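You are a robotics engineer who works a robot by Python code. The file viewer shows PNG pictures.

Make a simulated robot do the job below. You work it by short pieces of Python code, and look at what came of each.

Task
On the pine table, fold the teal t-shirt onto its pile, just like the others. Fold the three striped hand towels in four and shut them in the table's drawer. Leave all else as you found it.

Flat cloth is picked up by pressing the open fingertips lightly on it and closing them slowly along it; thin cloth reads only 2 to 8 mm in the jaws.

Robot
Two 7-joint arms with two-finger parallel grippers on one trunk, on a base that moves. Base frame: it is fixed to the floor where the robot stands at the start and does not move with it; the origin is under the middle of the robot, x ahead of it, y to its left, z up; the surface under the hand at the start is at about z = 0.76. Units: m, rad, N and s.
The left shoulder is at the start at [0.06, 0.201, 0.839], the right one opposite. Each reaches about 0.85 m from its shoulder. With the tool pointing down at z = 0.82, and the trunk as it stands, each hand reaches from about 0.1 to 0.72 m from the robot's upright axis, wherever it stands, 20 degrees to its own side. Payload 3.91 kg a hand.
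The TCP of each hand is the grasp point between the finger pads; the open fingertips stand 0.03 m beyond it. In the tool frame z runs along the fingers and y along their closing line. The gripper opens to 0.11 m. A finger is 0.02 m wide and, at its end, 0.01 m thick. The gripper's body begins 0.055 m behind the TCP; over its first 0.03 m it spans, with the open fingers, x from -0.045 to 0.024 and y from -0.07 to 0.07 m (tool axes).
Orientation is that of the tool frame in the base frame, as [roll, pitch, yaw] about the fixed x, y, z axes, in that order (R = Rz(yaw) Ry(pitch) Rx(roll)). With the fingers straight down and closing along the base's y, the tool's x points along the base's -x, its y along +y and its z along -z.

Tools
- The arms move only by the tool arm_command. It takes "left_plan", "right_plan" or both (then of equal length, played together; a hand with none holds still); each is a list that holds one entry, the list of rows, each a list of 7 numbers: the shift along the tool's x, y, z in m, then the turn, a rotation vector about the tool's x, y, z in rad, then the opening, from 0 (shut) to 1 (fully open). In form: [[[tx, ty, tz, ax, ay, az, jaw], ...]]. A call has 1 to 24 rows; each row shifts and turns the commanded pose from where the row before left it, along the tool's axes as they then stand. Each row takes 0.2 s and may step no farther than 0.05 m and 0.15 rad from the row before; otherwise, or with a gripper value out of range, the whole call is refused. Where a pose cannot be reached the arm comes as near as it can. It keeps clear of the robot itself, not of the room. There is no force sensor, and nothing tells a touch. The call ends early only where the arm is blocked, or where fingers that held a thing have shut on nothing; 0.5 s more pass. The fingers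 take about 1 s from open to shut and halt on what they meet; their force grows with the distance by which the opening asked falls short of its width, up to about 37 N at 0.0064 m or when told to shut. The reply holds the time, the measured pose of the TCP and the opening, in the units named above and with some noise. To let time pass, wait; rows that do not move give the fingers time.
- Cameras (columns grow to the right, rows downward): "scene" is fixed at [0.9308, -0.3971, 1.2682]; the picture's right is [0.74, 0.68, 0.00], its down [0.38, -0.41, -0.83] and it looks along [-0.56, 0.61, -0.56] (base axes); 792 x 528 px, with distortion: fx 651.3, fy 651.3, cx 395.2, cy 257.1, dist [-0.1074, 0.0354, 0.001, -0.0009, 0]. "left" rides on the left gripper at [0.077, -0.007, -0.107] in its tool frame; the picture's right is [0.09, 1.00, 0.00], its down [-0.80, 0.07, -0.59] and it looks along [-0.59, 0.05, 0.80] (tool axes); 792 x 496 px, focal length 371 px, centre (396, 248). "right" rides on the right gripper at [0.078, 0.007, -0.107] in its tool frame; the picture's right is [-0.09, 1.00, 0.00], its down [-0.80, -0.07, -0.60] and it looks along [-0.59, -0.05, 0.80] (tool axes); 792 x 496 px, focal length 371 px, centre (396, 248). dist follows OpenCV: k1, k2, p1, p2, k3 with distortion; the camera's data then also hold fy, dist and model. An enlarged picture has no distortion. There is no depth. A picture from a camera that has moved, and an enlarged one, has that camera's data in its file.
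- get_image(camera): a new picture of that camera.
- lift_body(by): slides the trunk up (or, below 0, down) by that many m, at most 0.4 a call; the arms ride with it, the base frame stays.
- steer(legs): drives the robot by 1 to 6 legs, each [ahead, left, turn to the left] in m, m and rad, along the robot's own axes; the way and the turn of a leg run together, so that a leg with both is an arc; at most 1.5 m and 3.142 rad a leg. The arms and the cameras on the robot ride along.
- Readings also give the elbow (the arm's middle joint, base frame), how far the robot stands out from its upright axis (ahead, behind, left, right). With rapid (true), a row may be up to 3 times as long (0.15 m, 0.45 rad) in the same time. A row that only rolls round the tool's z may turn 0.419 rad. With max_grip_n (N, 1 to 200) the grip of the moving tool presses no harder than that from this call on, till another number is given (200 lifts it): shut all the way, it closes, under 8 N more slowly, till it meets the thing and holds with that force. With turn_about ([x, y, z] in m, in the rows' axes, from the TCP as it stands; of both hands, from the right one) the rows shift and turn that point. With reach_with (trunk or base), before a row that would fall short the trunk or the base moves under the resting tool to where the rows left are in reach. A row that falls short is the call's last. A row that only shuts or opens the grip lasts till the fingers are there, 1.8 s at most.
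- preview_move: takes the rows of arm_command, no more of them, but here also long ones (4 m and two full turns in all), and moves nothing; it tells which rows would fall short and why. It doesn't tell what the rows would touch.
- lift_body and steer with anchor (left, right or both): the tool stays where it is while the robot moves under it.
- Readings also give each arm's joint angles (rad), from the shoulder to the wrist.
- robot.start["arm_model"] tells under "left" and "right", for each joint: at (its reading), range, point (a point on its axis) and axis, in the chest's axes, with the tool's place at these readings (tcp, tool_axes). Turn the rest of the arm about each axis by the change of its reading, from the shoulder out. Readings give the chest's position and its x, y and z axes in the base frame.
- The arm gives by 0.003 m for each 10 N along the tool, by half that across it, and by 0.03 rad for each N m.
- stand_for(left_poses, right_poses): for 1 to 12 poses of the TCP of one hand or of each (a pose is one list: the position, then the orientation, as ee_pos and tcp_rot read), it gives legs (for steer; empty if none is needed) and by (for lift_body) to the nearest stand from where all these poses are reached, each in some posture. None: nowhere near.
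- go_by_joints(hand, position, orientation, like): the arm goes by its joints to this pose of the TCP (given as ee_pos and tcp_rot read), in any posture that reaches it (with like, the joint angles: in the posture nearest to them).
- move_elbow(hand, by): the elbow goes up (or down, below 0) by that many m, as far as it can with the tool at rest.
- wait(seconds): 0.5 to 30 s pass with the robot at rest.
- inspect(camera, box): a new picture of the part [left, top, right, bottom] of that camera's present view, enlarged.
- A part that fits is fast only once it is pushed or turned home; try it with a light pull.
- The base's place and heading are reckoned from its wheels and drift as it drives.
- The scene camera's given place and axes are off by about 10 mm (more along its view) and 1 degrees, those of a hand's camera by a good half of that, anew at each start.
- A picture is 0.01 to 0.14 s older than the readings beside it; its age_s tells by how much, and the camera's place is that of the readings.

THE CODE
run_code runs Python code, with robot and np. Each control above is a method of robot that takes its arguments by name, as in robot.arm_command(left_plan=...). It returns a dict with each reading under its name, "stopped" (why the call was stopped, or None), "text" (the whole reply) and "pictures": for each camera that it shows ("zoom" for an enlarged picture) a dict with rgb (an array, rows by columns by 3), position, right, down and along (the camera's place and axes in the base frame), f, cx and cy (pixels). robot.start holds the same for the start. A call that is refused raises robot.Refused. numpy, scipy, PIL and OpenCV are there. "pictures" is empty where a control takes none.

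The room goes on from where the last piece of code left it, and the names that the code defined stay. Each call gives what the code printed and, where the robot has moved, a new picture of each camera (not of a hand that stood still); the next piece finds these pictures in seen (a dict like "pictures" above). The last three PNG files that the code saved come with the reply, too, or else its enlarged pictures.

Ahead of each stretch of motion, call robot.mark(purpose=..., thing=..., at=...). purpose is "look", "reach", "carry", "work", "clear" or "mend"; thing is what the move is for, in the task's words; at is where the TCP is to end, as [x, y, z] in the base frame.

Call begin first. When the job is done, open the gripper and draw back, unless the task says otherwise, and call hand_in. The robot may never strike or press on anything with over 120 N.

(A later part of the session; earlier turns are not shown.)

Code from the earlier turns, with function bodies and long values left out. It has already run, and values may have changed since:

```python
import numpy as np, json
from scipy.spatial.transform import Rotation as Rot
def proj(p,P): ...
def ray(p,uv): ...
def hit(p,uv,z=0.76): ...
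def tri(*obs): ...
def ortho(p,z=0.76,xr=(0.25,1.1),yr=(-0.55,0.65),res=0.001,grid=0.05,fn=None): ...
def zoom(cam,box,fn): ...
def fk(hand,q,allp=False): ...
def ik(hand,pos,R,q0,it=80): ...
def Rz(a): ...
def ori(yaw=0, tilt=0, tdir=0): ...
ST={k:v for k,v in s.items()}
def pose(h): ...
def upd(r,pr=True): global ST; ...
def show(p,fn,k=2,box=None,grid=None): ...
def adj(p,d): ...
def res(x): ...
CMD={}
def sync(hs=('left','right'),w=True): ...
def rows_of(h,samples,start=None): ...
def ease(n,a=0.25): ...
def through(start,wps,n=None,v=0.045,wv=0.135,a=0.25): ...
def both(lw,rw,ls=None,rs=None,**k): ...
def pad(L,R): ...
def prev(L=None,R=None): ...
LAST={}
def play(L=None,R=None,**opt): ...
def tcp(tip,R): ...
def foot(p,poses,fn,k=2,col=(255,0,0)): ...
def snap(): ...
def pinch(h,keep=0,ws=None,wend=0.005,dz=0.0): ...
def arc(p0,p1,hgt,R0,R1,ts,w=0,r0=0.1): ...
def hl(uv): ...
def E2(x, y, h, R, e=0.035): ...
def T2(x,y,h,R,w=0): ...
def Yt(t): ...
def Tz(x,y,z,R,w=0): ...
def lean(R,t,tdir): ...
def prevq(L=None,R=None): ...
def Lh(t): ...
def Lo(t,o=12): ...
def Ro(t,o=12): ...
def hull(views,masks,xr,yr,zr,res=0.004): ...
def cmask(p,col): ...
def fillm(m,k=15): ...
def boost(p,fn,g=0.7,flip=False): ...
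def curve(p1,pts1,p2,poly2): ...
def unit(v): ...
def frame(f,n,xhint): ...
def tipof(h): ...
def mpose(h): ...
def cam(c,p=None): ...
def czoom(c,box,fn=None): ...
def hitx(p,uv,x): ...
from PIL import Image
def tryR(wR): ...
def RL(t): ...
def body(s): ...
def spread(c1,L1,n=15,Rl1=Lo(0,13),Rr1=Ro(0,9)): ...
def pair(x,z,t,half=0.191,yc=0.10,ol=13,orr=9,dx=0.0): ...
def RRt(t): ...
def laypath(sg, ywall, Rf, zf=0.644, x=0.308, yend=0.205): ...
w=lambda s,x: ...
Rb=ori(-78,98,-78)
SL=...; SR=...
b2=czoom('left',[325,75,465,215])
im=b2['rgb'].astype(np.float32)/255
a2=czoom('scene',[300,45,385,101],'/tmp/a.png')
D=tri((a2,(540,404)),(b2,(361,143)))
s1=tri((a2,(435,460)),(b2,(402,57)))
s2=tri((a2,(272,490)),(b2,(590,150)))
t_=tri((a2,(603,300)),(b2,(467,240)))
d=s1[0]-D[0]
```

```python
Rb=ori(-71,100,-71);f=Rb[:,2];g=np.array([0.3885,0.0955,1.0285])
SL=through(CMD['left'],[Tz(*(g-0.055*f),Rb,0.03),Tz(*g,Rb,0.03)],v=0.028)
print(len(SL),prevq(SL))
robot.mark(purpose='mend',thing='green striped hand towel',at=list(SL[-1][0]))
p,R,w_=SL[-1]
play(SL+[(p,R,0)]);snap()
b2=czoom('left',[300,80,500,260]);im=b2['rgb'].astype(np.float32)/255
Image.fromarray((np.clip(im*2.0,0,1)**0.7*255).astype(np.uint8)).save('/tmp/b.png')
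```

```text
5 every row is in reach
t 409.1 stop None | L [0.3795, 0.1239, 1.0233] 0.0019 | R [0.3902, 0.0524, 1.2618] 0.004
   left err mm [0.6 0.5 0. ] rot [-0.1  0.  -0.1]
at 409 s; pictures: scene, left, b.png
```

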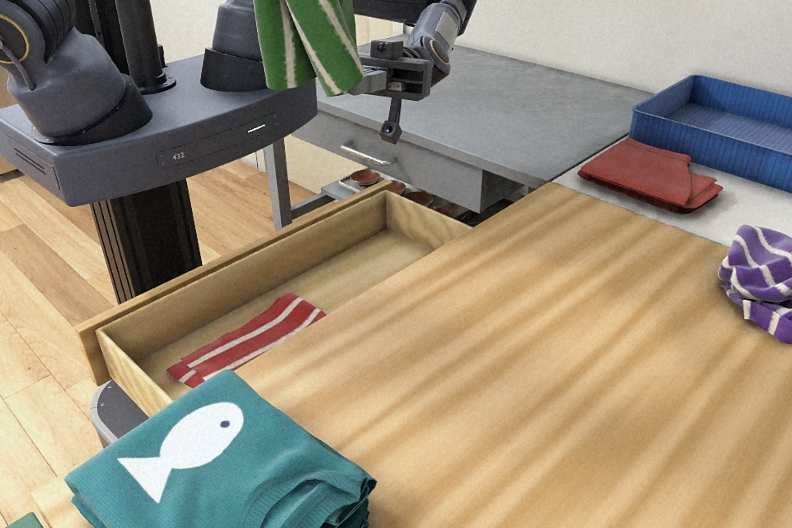

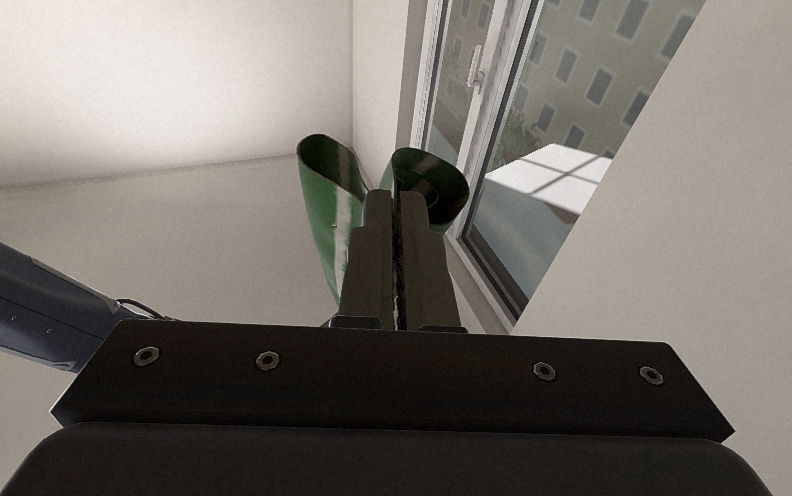

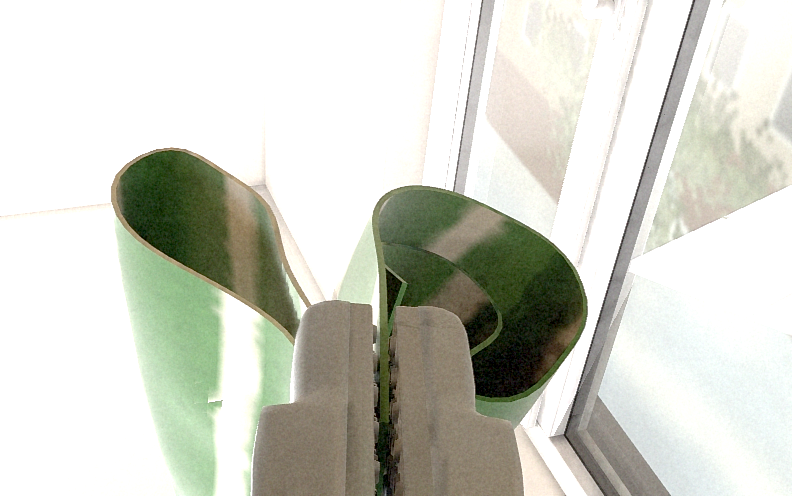

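```python
n1=8
SL1=through(CMD['left'],[Tz(0.385,0.15,1.09,ori(-78,72,-78)),Tz(0.385,0.175,1.175,ori(-86,42,-86))],n=n1,a=0.15)
SR1=through(CMD['right'],[Tz(0.39,0.035,1.225,ori(-22,3,90))],n=n1,a=0.15)
for i in (n1-2,n1-1): SR1[i]=(SR1[i][0],SR1[i][1],0.045)
SL2=through(SL1[-1],[Tz(0.385,0.183,1.21,ori(-88,30,-88)),Tz(0.39,0.19,1.28,ori(-90,3,-90))],n=9,a=0.3)
SR2=through(SR1[-1],[Tz(0.39,0.025,1.225,ori(-8,4,90),0.05),Tz(0.39,-0.06,1.17,ori(45,20,90),0.06),Tz(0.385,-0.11,0.98,ori(90,70,90),0.06)],wv=0.145,a=0.12)
SL=SL1+SL2;SR=SR1+SR2
for i in range(0,12): print(i,round(np.linalg.norm((SL[i][0]+0.03*SL[i][1][:,2])-(SR[i][0]+0.03*SR[i][1][:,2])),3),end='; ')
rl=np.array(rows_of('left',SL));rr=np.array(rows_of('right',SR))
print([round(np.linalg.norm(r[:,k:k+3],axis=1).max(),3) for r in(rl,rr) for k in(0,3)])
print(len(SL),len(SR),prevq(SL[:24],SR[:24]))
```

```text
0 0.2; 1 0.191; 2 0.182; 3 0.173; 4 0.164; 5 0.157; 6 0.152; 7 0.149; 8 0.15; 9 0.155; 10 0.163; 11 0.174; [np.float64(0.028), np.float64(0.143), np.float64(0.031), np.float64(0.139)]
17 27 right hand would fall short: row 21, 22, 23, 24 (row 21: joint 6, 7 at its end (1 is at the shoulder); short by 0.023 m and 0.14 rad; another posture of the arm reaches the last pose; with reach_with the robot looks for a place from which the rows are in reach)
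at 409 s; pictures: scene
```

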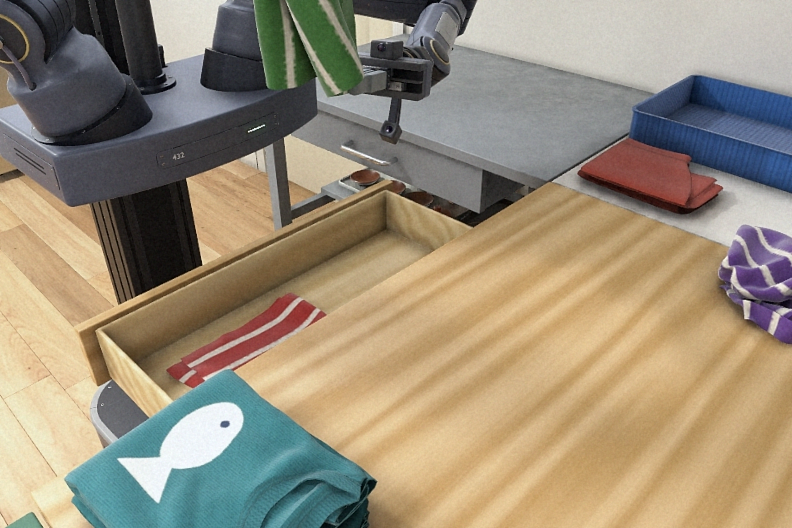

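```python
print(ST['right_joint angles'],ST['right_elbow'],ST['left_joint angles'])
def coarse(S,k=2):
    return S[k-1::k]+([S[-1]] if len(S)%k else [])
opts={
'a':[Tz(0.39,0.025,1.225,ori(-8,4,90),0.05),Tz(0.40,-0.08,1.12,ori(25,15,90),0.06),Tz(0.39,-0.13,1.02,ori(60,40,90),0.06),Tz(0.385,-0.11,0.98,ori(90,70,90),0.06)],
'b':[Tz(0.39,0.025,1.225,ori(-8,4,90),0.05),Tz(0.40,-0.10,1.15,ori(20,8,90),0.06),Tz(0.40,-0.17,1.04,ori(70,25,90),0.06),Tz(0.385,-0.13,0.98,ori(90,70,90),0.06)],
'c':[Tz(0.39,0.025,1.225,ori(-8,4,90),0.05),Tz(0.39,-0.04,1.15,ori(15,30,90),0.06),Tz(0.39,-0.09,1.03,ori(45,60,90),0.06),Tz(0.385,-0.11,0.98,ori(90,70,90),0.06)]}
for k,W in opts.items():
    S=SR1+through(SR1[-1],W,wv=0.145,a=0.12);L_,R_=pad(SL,S);print(k,len(S),prevq(coarse(L_),coarse(R_))[:200])
```

```text
[-0.684, 0.522, -0.037, 1.075, 2.812, -1.784, -1.129] [0.137, -0.115, 1.41] [1.124, 1.513, 1.171, 2.093, 0.531, 0.328, -2.438]
a 27 right hand would fall short: row 10, 11, 12, 13, 14 (row 10: joint 6, 7 at its end (1 is at the shoulder); short by 0.03 m and 0.209 rad; another posture of the arm reaches the last pose; with reach_w
b 29 right hand would fall short: row 9, 10, 11, 12, 13, 14, 15 (row 9: joint 6, 7 at its end (1 is at the shoulder); short by 0.008 m and 0.052 rad; another posture of the arm reaches the last pose; with 
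c 27 right hand would fall short: row 11, 12, 13, 14 (row 11: joint 6, 7 at its end (1 is at the shoulder); short by 0.026 m and 0.227 rad; another posture of the arm reaches the last pose; with reach_with
at 409 s; pictures: scene
```

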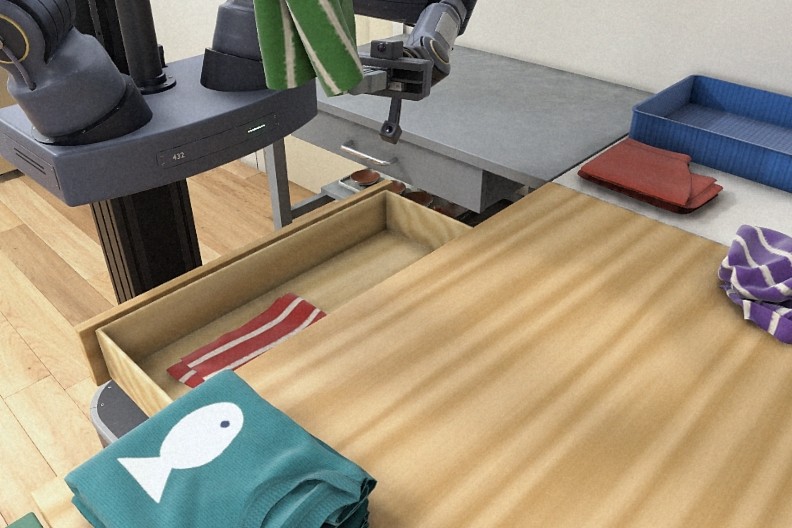

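```python
SR2=through(SR1[-1],[Tz(0.39,0.022,1.222,ori(-15,5,90),0.05),Tz(0.39,-0.14,1.15,ori(5,15,90),0.06)],n=9,a=0.3)
SR=SR1+SR2
t=prevq(SL,SR);print(t)
if 'every row' in t:
    robot.mark(purpose='mend',thing='green striped hand towel',at=list(SL[-1][0]))
    play(SL,SR)
    Rv=ori(90,70,90);pv=tcp([0.385,-0.13,0.98],Rv)
    robot.mark(purpose='reach',thing='green striped hand towel',at=list(pv))
    try:
        r=upd(robot.go_by_joints(hand='right',position=list(pv),orientation=list(Rot.from_matrix(Rv).as_euler('xyz')),like=[1.091,0.881,0.703,1.428,0.232,1.429,-2.129]))
        sync(['right'],w=False);print(ST['right_joint angles'])
    except robot.Refused as e: print('refused',e)
    snap()
```

```text
every row is in reach
t 414.2 stop None | L [0.3902, 0.1925, 1.3093] 0.0019 | R [0.3904, -0.148, 1.1808] 0.061
   left err mm [ 0.2  0.9 -0.7] rot [-0.2 -0.1  0.1]
   right err mm [ 0.4 -0.2  1.8] rot [ 0.2 -0.1  0.1]
t 418.8 stop None | L [0.3895, 0.1919, 1.3098] 0.0019 | R [0.385, -0.1581, 0.99] 0.061
[1.023, 0.81, 0.693, 1.634, 0.323, 1.237, -2.143]
at 419 s; pictures: scene, right, left
```

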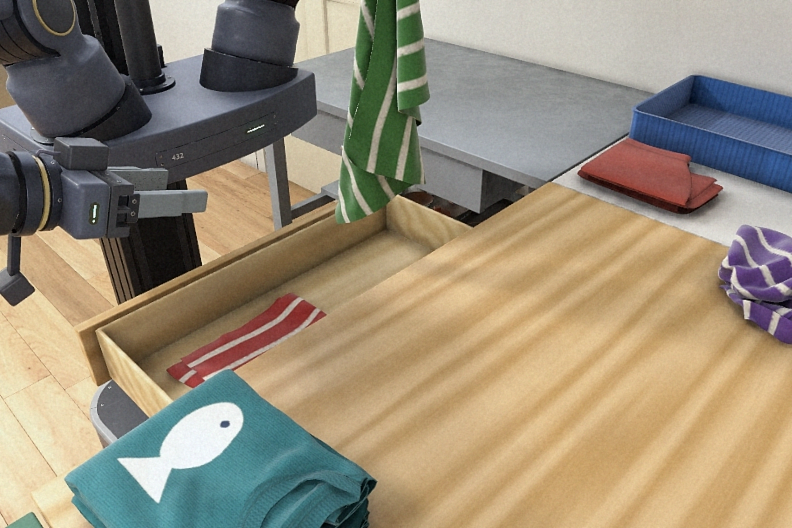

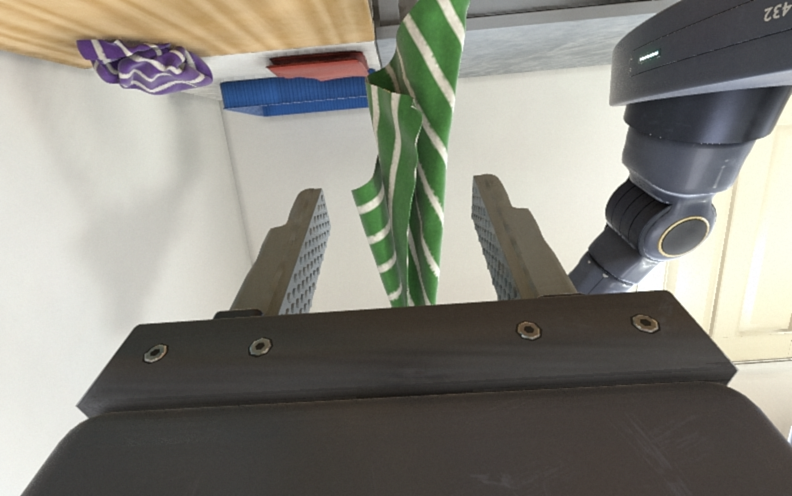

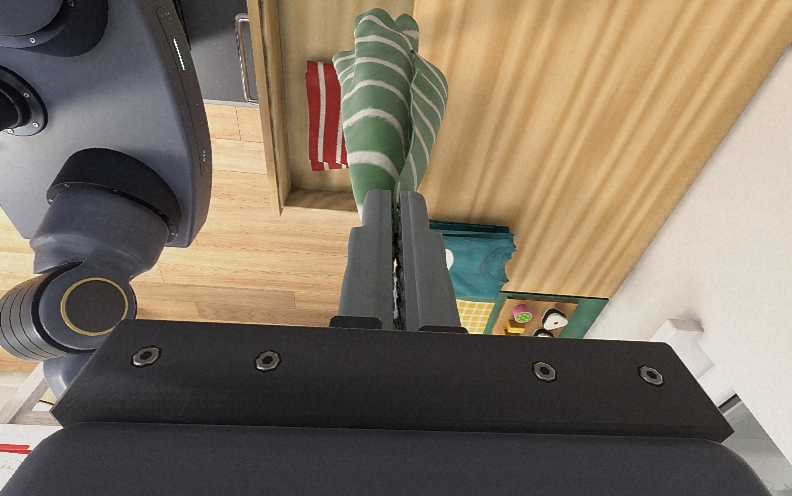

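```python
a=czoom('scene',[300,0,470,235],'/tmp/a.png');b=czoom('right',[320,40,500,310],'/tmp/b.png');c=czoom('left',[310,0,480,210],'/tmp/c.png')
```

```text
at 419 s; pictures: a.png, b.png, c.png
```

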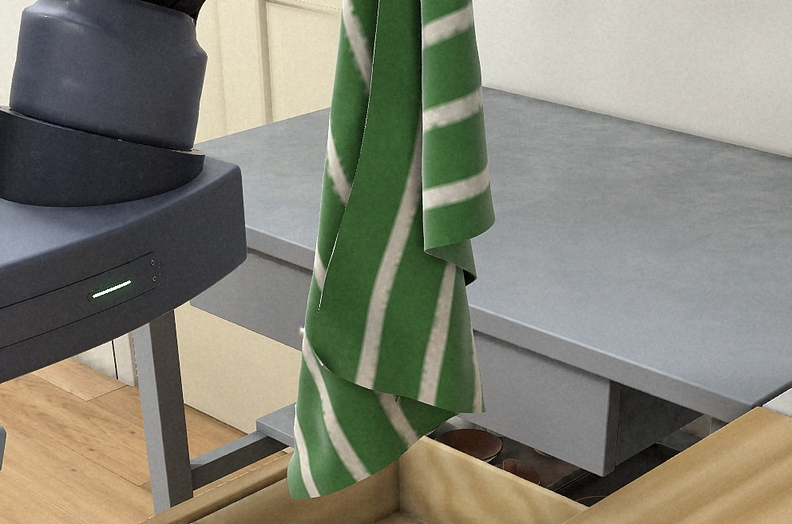

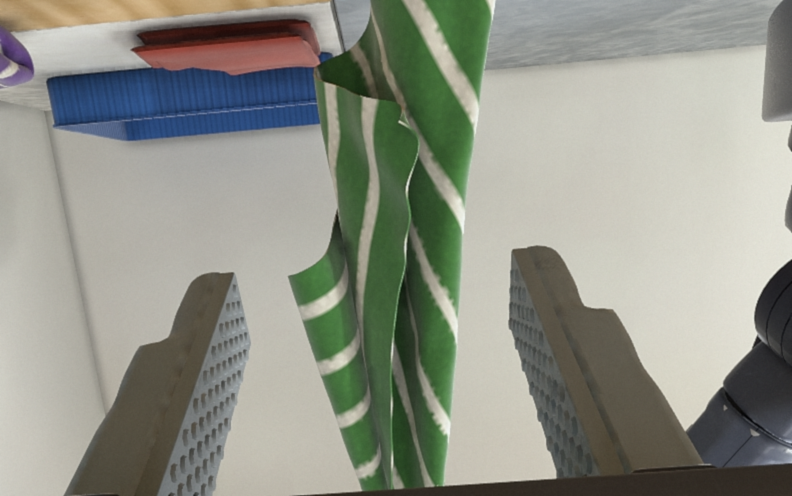

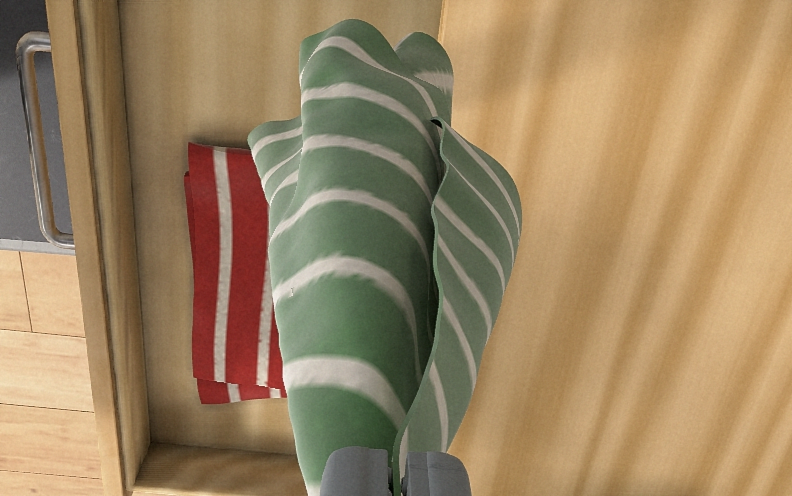

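```python
a2=czoom('scene',[325,125,425,200],'/tmp/a.png');b2=czoom('right',[355,70,445,135],'/tmp/b.png')
```

```text
at 419 s; pictures: a.png, b.png
```

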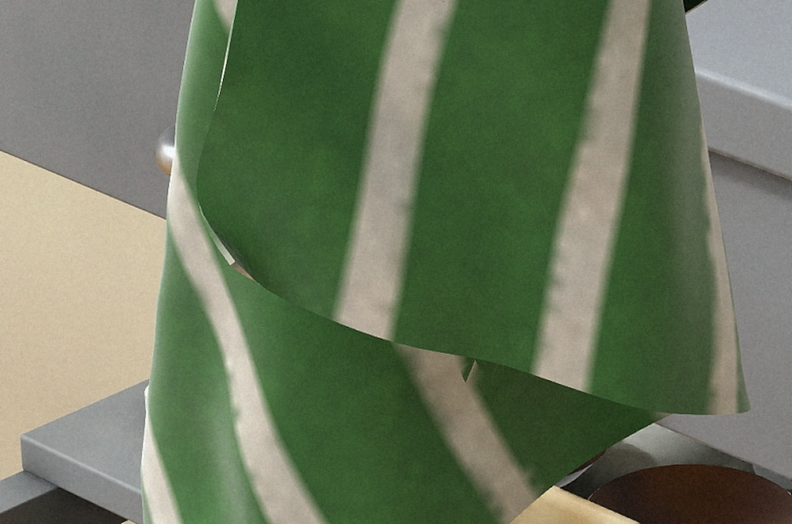

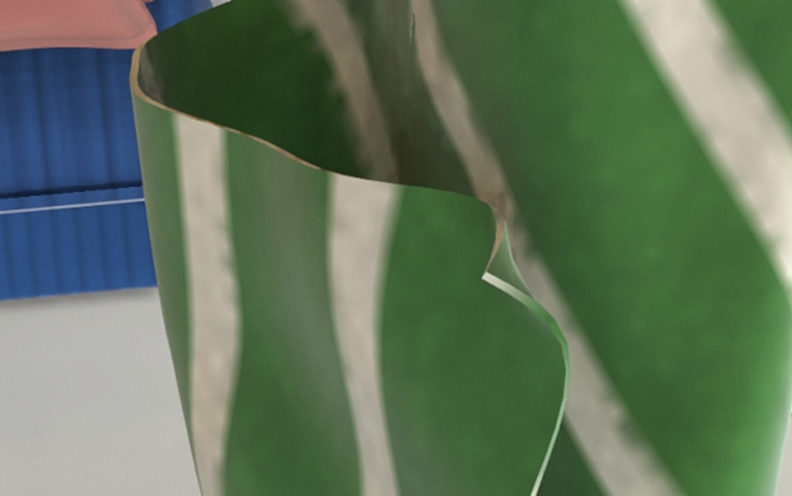

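```python
B=tri((a2,(233,263)),(b2,(485,275)));k=tri((a2,(262,285)),(b2,(497,208)));s1=tri((a2,(362,331)),(b2,(365,180)));s2=tri((a2,(560,383)),(b2,(200,121)));e=tri((a2,(198,190)),(b2,(567,360)))
print(B,k,s1,s2,e,sep='\n')
for u,v in((k,s1),(s1,s2)):d=v[0]-u[0];print(np.degrees(np.arctan2(d[1],d[0])),np.degrees(np.arcsin(d[2]/np.linalg.norm(d))),np.linalg.norm(d))
print('main body',[np.round(hitx(a,(303,345),x),3) for x in(0.34,0.36)],tri((a,(292,498)),(c,(250,135))))
```

```text
(array([0.3759, 0.1077, 0.9242]), [0.0006, 0.0006])
(array([0.3735, 0.1169, 0.9156]), [0.001, 0.001])
(array([0.391 , 0.1249, 0.9096]), [0.0006, 0.0006])
(array([0.4146, 0.1524, 0.8967]), [0.0007, 0.0007])
(array([0.366 , 0.1091, 0.9353]), [0.0004, 0.0004])
24.513477466390377 -17.59015237275046 0.020149571000041434
49.413627209506636 -19.449730088191362 0.03846184453616824
main body [array([0.34 , 0.125, 0.921]), array([0.36 , 0.107, 0.933])] (array([0.3059, 0.1376, 0.7973]), [0.0003, 0.0003])
at 419 s; pictures: none, as the robot has not moved
```

```python
dy=40;ax0=np.array([0.3895,0.190]);ax1=np.array([0.37,0.19])
B0=np.array([0.371,0.111,0.921]);Bn=np.r_[ax1+(Rz(dy)@np.r_[B0[:2]-ax0,0])[:2],B0[2]];hd=75
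Rb=ori(hd,78,hd);f=Rb[:,2];up=-Rb[:,0];g=Bn+0.011*up+0.027*f
SL,SR=both([Tz(*ax1,1.28,Rz(dy)@CMD['left'][1])],[Tz(*(g-0.11*f),Rb,0.032)],v=0.03,wv=0.1)
print(Bn,len(SR),prevq(SL,SR+through(SR[-1],[Tz(*g,Rb,0.032)])))
robot.mark(purpose='reach',thing='green striped hand towel',at=list(SR[-1][0]))
play(SL,SR);robot.wait(seconds=2);snap()
u=proj(LAST['scene'],[Bn])[0].astype(int);a2=czoom('scene',[int(u[0]-55),int(u[1]-45),int(u[0]+65),int(u[1]+35)],'/tmp/a.png');b2=czoom('right',[320,20,490,150],'/tmp/b.png')
```

```text
[0.4066 0.1176 0.921 ] 9 every row is in reach
t 421.6 stop None | L [0.3689, 0.1917, 1.31] 0.0019 | R [0.3782, 0.0133, 0.9556] 0.0332
   left err mm [-0.1  0.5  0. ] rot [ 0.1 -0.1  0. ]
   right err mm [-0.4  0.3  0.3] rot [0.  0.2 0.6]
at 424 s; pictures: scene, right, left, a.png, b.png
```

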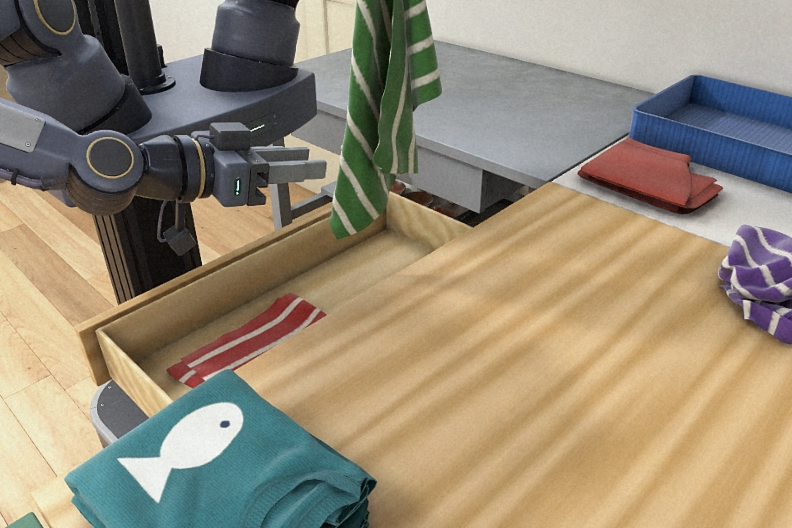

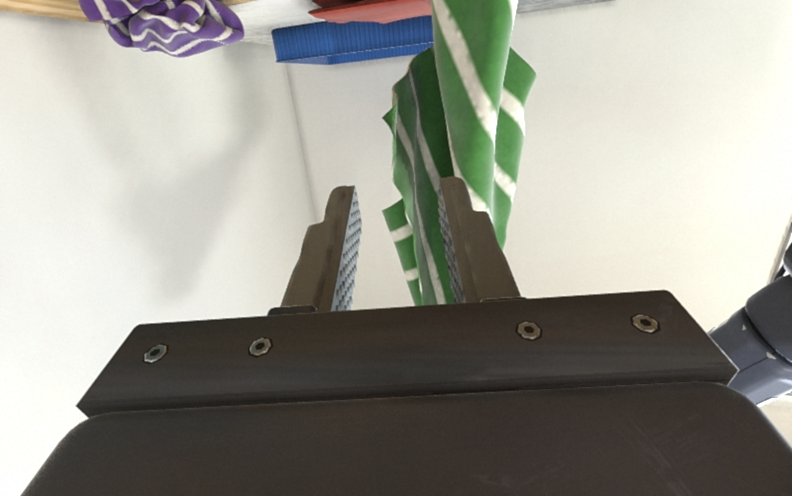

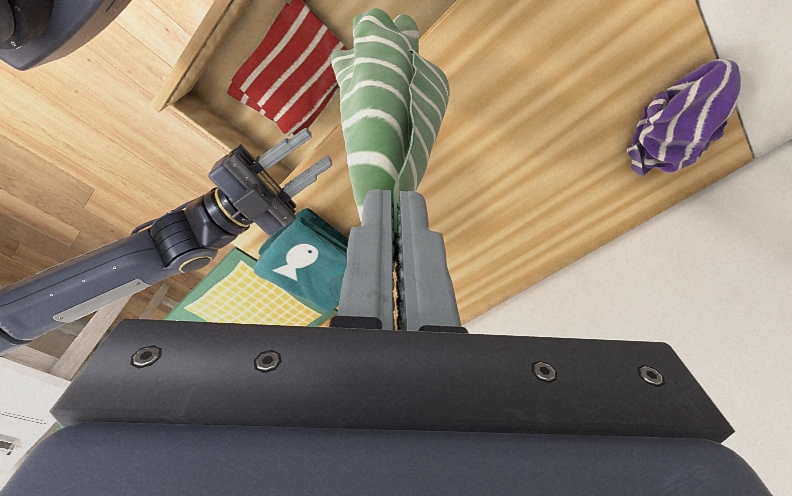

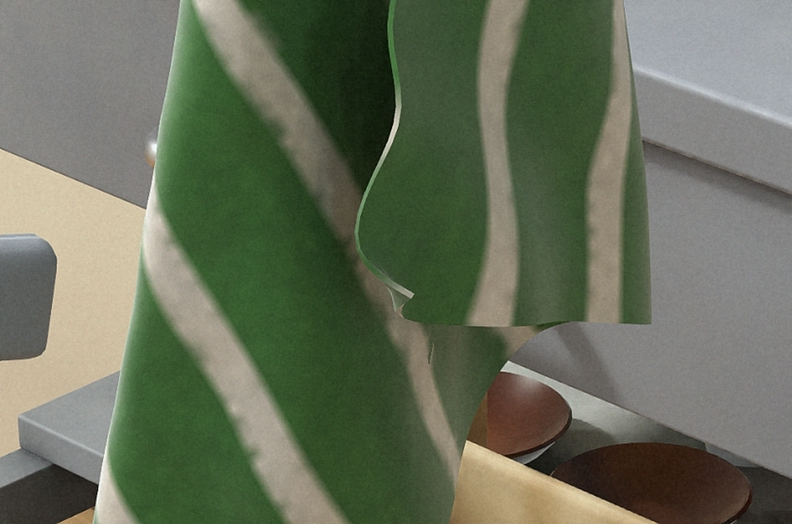

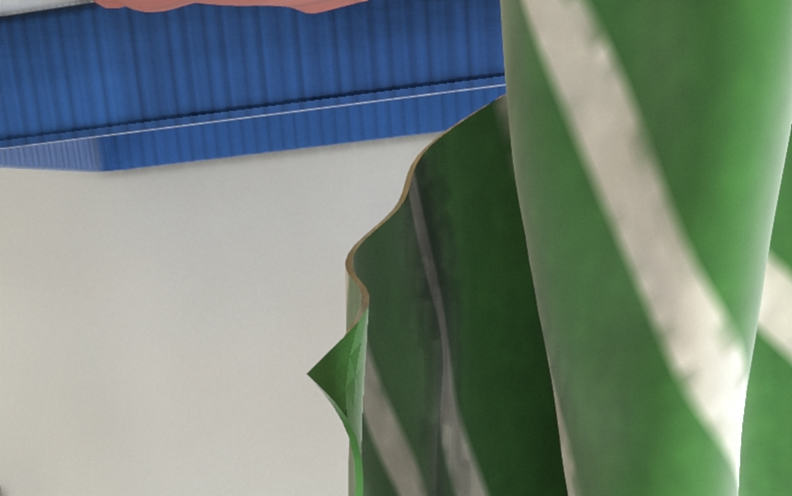

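```python
T_=tri((a2,(413,297)),(b2,(308,373)));k=tri((a2,(403,318)),(b2,(365,305)));s1=tri((a2,(492,326)),(b2,(350,258)));e=tri((a2,(357,235)),(b2,(357,450)))
print(T_,k,s1,e,sep='\n')
dS=unit(s1[0]-k[0]);print(np.degrees(np.arctan2(dS[1],dS[0])),np.degrees(np.arcsin(dS[2])))
# true (uncurled) corner ~ 0.03 before the first stripe along the fingers
Bc=s1[0]-0.030*f;g=Bc+0.0105*up+0.028*f;print(Bc,g)
SR=through(CMD['right'],[Tz(*(g-0.05*f),Rb,0.038),Tz(*(g+0.003*f),Rb,0.038)],v=0.028)
t=prevq(None,SR);print(t)
if 'every row' in t and s1[1][0]<0.002:
    robot.mark(purpose='reach',thing='green striped hand towel',at=list(SR[-1][0]))
    play(None,SR+[Tz(*(g+0.002*f),Rb,0.02),Tz(*g,Rb,0.008),Tz(*g,Rb,0)]);snap()
    a=czoom('scene',[310,100,450,210],'/tmp/a.png')
```

```text
(array([0.4158, 0.1209, 0.9228]), [0.001, 0.001])
(array([0.4073, 0.1265, 0.9137]), [0.0009, 0.0009])
(array([0.414 , 0.1444, 0.9074]), [0.0013, 0.0013])
(array([0.4071, 0.1153, 0.9344]), [0.0013, 0.0013])
69.3691991063162 -18.342403977397826
[0.4064 0.116  0.9136] [0.4141 0.1446 0.9181]
every row is in reach
t 431.2 stop None | L [0.3689, 0.1922, 1.3099] 0.0019 | R [0.405, 0.1163, 0.9246] 0.002
   right err mm [-1.5  0.1  0.3] rot [-0.   0.2  0.3]
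at 431 s; pictures: scene, right, a.png
```

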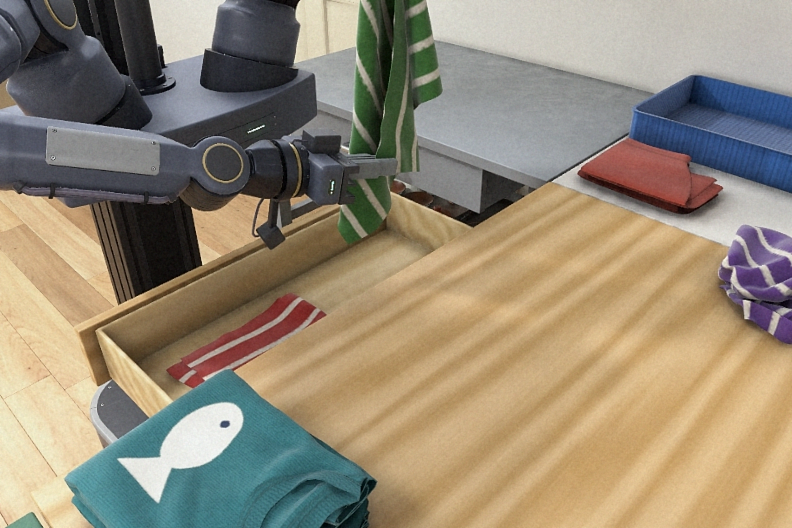

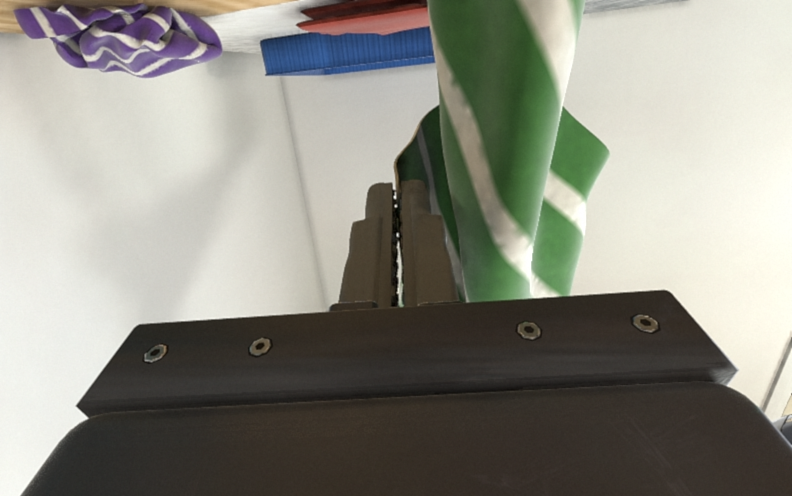

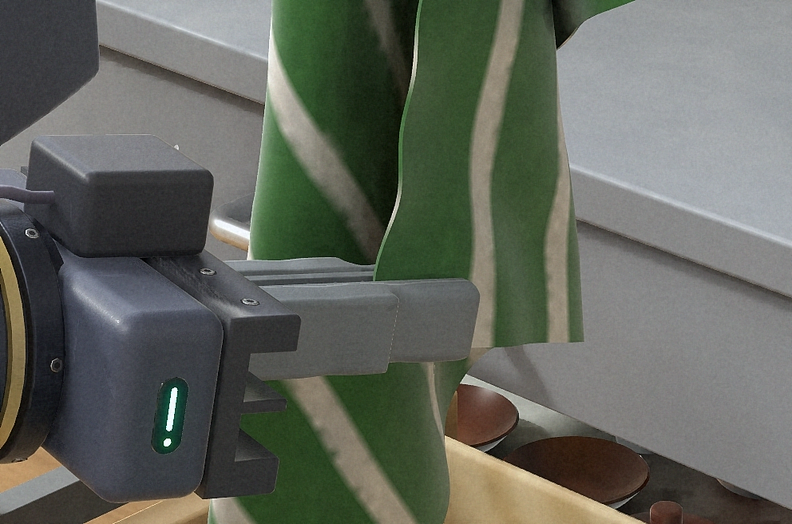

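```python
SL,SR=spread([0.385,0.10,1.07],0.378)
t=prevq(SL,SR);print(t)
if 'every row' in t:
    robot.mark(purpose='work',thing='green striped hand towel',at=list(SR[-1][0]))
    play(SL,SR);snap();a1=czoom('scene',[160,0,500,320],'/tmp/a.png')
    print(ST['left_joint angles'],ST['right_joint angles'])
```

```text
[np.float64(0.025), np.float64(0.054), np.float64(0.024), np.float64(0.092)]
every row is in reach
t 435.5 stop None | L [0.3848, 0.2957, 1.0989] 0.0019 | R [0.3851, -0.0942, 1.1001] 0.002
   left err mm [-0.2 -0.  -0.3] rot [-0.1 -0.1  0. ]
   right err mm [ 0.1 -0.5  0.5] rot [-0.1  0.1  0.3]
[0.473, 0.314, 0.653, 1.698, -0.33, 1.225, -1.295] [-0.026, 0.293, 0.161, 1.698, -0.255, 1.201, -1.299]
at 437 s; pictures: scene, right, left, a.png
```

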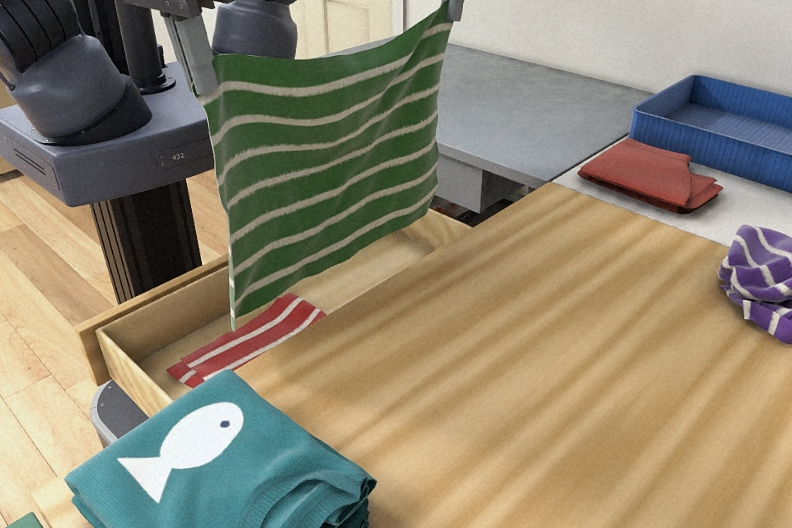

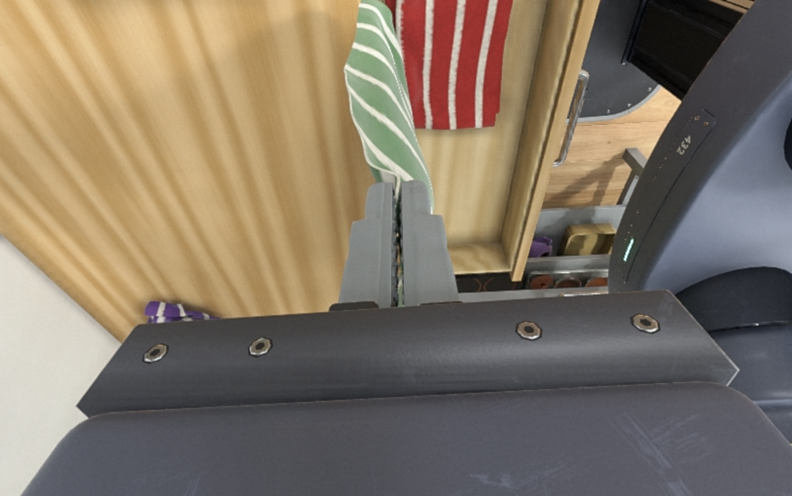

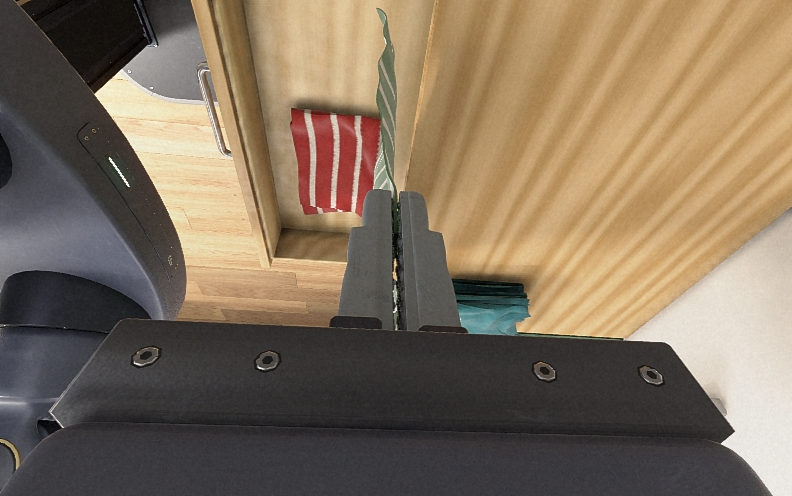

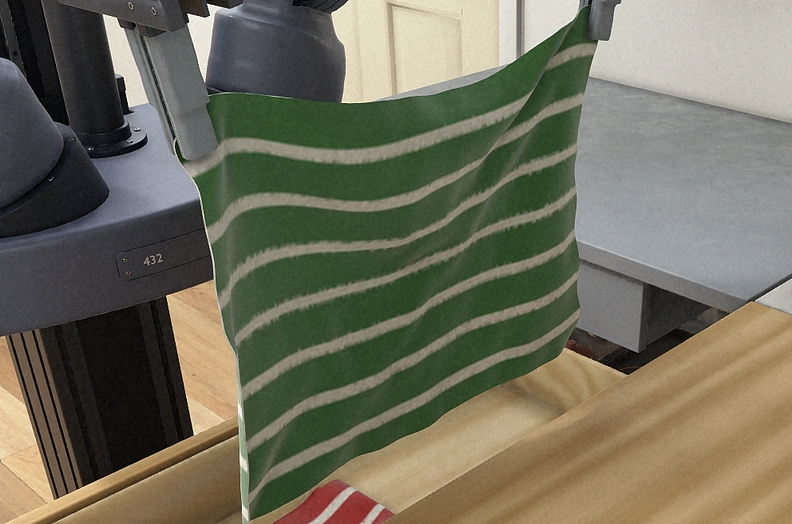

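```python
P=[pair(0.37,1.04,0,0.192,ol=10,orr=3),pair(0.368,0.995,0,0.193,ol=9,orr=1)]
SL,SR=both([p[0] for p in P],[p[1] for p in P],v=0.022)
print(len(SL),prevq(SL,SR))
robot.mark(purpose='work',thing='green striped hand towel',at=list(SL[-1][0]))
play(SL,SR);snap()
```

```text
5 every row is in reach
t 438.3 stop None | L [0.3679, 0.2979, 1.0237] 0.0019 | R [0.3679, -0.0935, 1.0249] 0.002
   left err mm [-0.1  0.2 -0.9] rot [-0.3  0.   0. ]
   right err mm [-0.1  0.  -0.1] rot [0.3 0.  0.2]
at 439 s; pictures: scene, right, left
```

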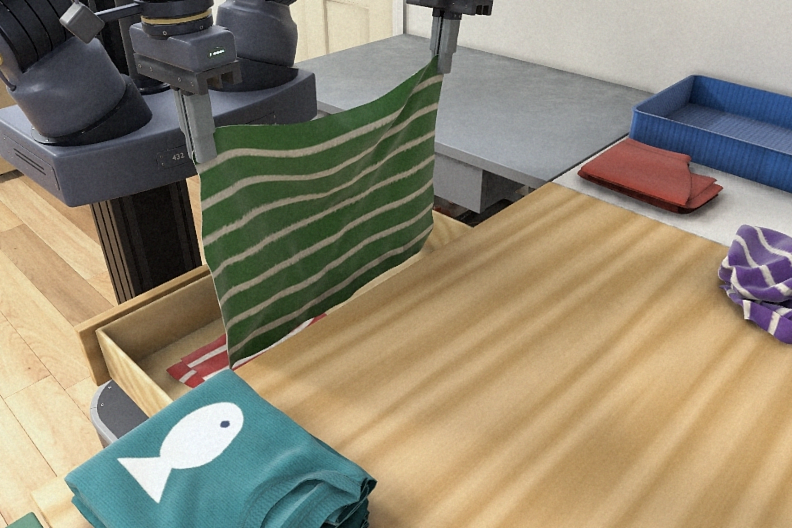

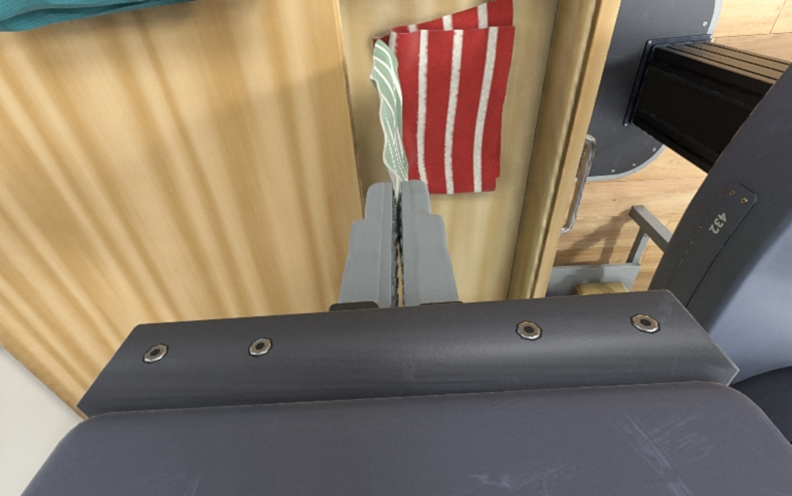

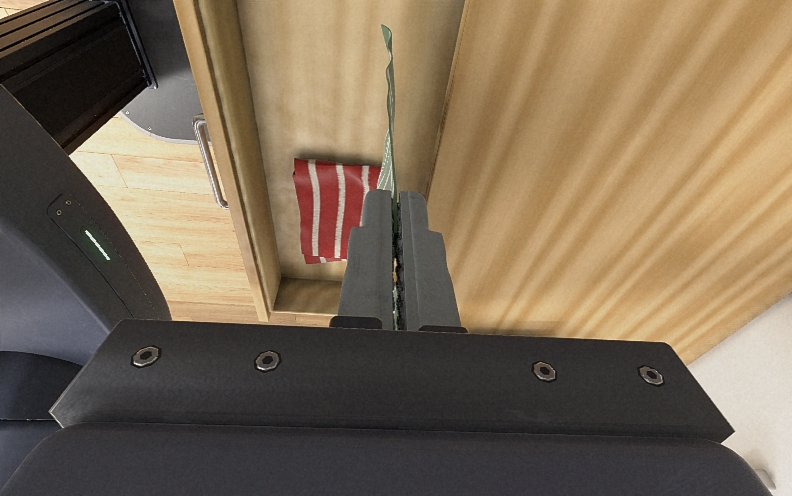

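```python
kw=dict(half=0.193,ol=9,orr=2)
P=[pair(0.44,0.984,0,**kw),pair(0.505,0.962,0,**kw),pair(0.565,0.93,2,**kw),pair(0.615,0.897,6,**kw),pair(0.648,0.872,11,**kw)]
SL,SR=both([p[0] for p in P],[p[1] for p in P],v=0.028)
print(len(SL),prevq(SL,SR))
robot.mark(purpose='work',thing='green striped hand towel',at=list(SL[-1][0]))
play(SL,SR);snap()
i0=ortho(LAST['scene'],0.758,(0.38,0.60),(-0.15,0.36),0.0006,0.05);i1=ortho(LAST['left'],0.758,(0.38,0.60),(-0.15,0.36),0.0006,0.05);i2=ortho(LAST['right'],0.758,(0.38,0.60),(-0.15,0.36),0.0006,0.05)
Image.fromarray(np.vstack([i0,i1,i2])).save('/tmp/o.png')
```

```text
13 every row is in reach
t 443.3 stop None | L [0.6435, 0.2977, 0.9012] 0.0019 | R [0.6421, -0.0927, 0.9009] 0.002
   left err mm [1.2 0.  0.1] rot [-0.2 -0.1  0.1]
   right err mm [-0.2  1.3 -0.5] rot [0.  0.1 0.3]
at 444 s; pictures: scene, right, left, o.png
```

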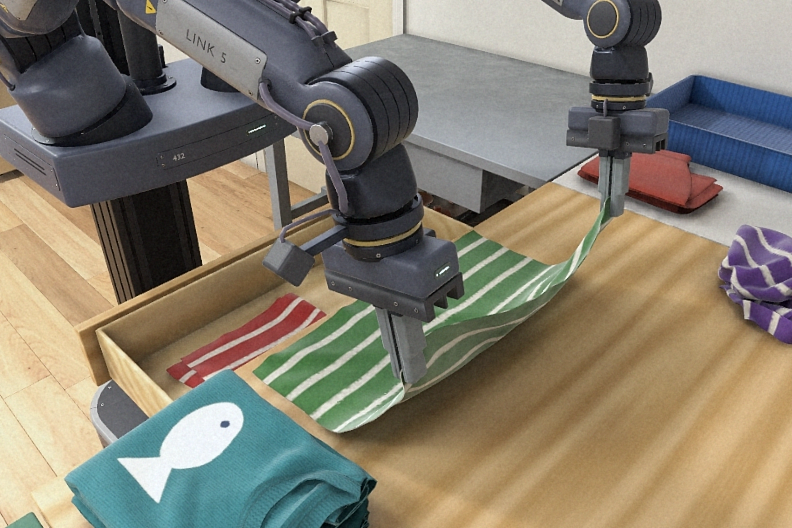

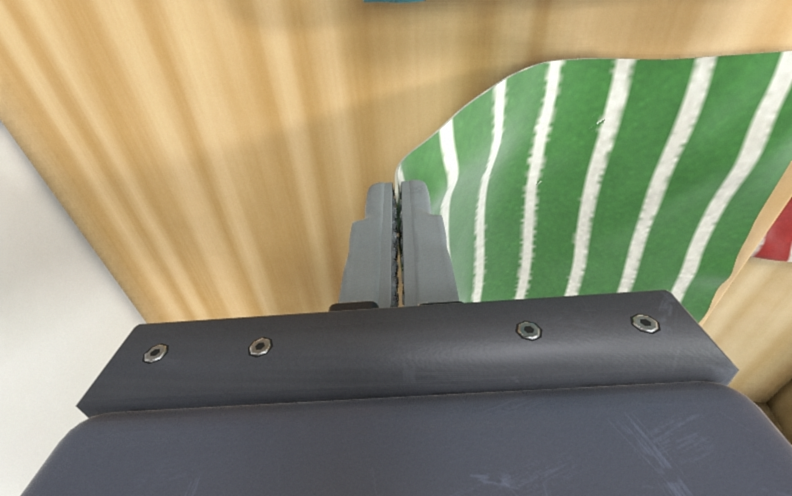

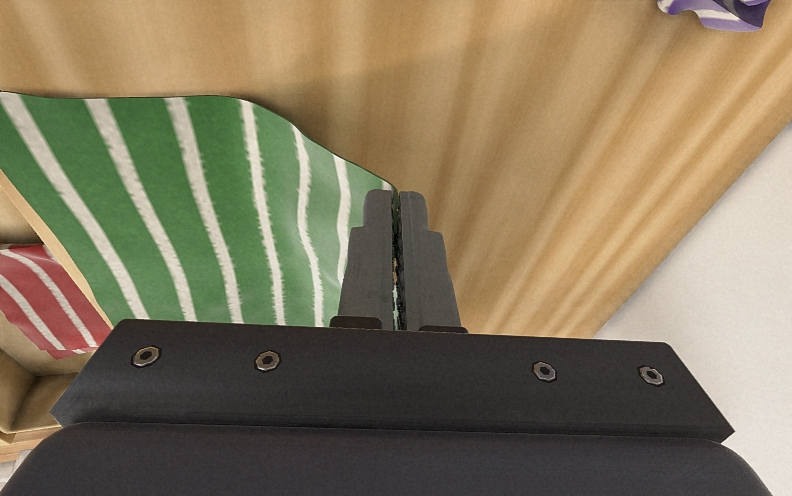

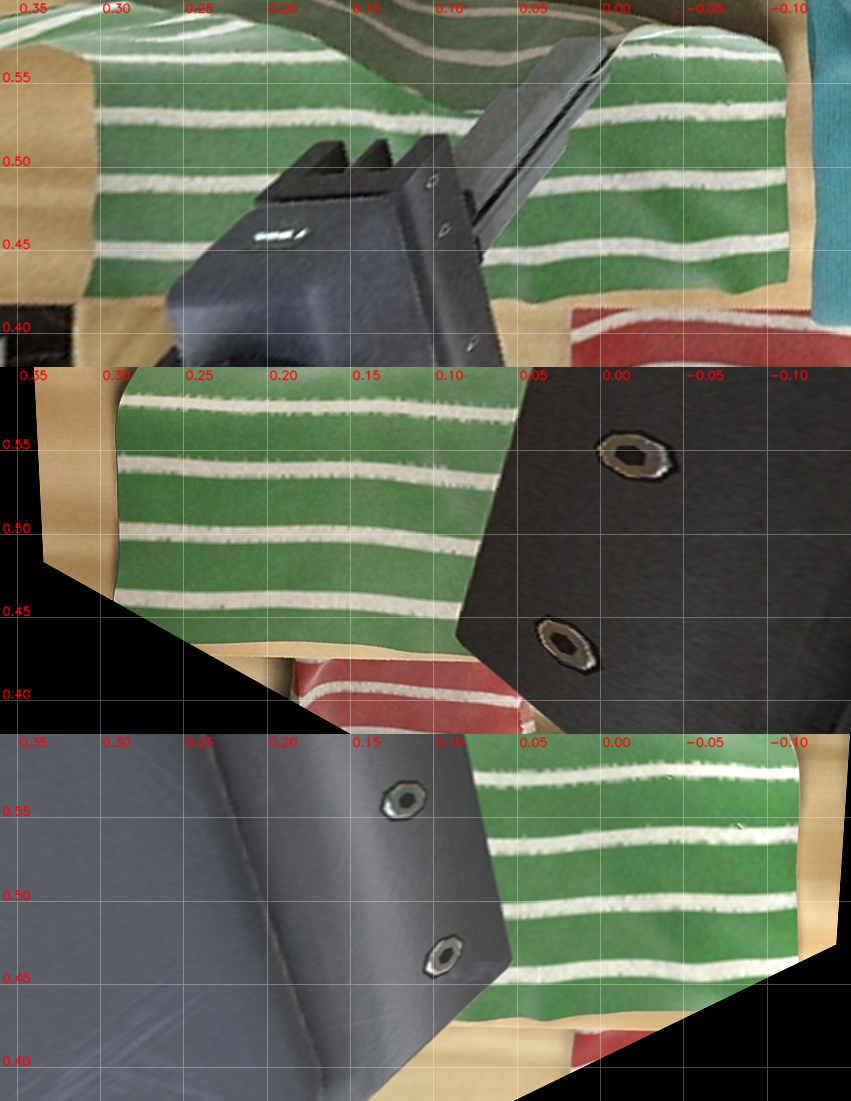

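```python
kw=dict(half=0.193,ol=10,orr=4)
P=[pair(0.62,0.843,21,yc=0.096,**kw),pair(0.567,0.82,32,yc=0.092,dx=-0.001,**kw),pair(0.512,0.797,44,yc=0.089,dx=-0.003,**kw),pair(0.465,0.777,54,yc=0.088,dx=-0.004,**kw)]
SL,SR=both([p[0] for p in P],[p[1] for p in P],v=0.024,wv=0.1)
print(len(SL),prevq(SL,SR))
robot.mark(purpose='work',thing='green striped hand towel',at=list(SL[-1][0]))
play(SL,SR);snap();print(ST['left_joint angles'],ST['right_joint angles'])
ortho(LAST['scene'],0.76,(0.36,0.72),(-0.18,0.40),0.0006,0.05,'/tmp/o.png');
```

```text
12 every row is in reach
t 446.6 stop None | L [0.4375, 0.2857, 0.795] 0.0019 | R [0.444, -0.1073, 0.7942] 0.002
   left err mm [ 0.4 -0.5  0.6] rot [-0.1  0.1 -0. ]
   right err mm [-0.8 -0.2 -0.4] rot [-0.1  0.2  0.1]
[-0.225, 1.278, -0.593, 2.096, -0.3, -1.166, -1.251] [-0.372, 1.346, -0.648, 2.091, -0.108, -1.115, -1.194]
at 447 s; pictures: scene, right, left, o.png
```

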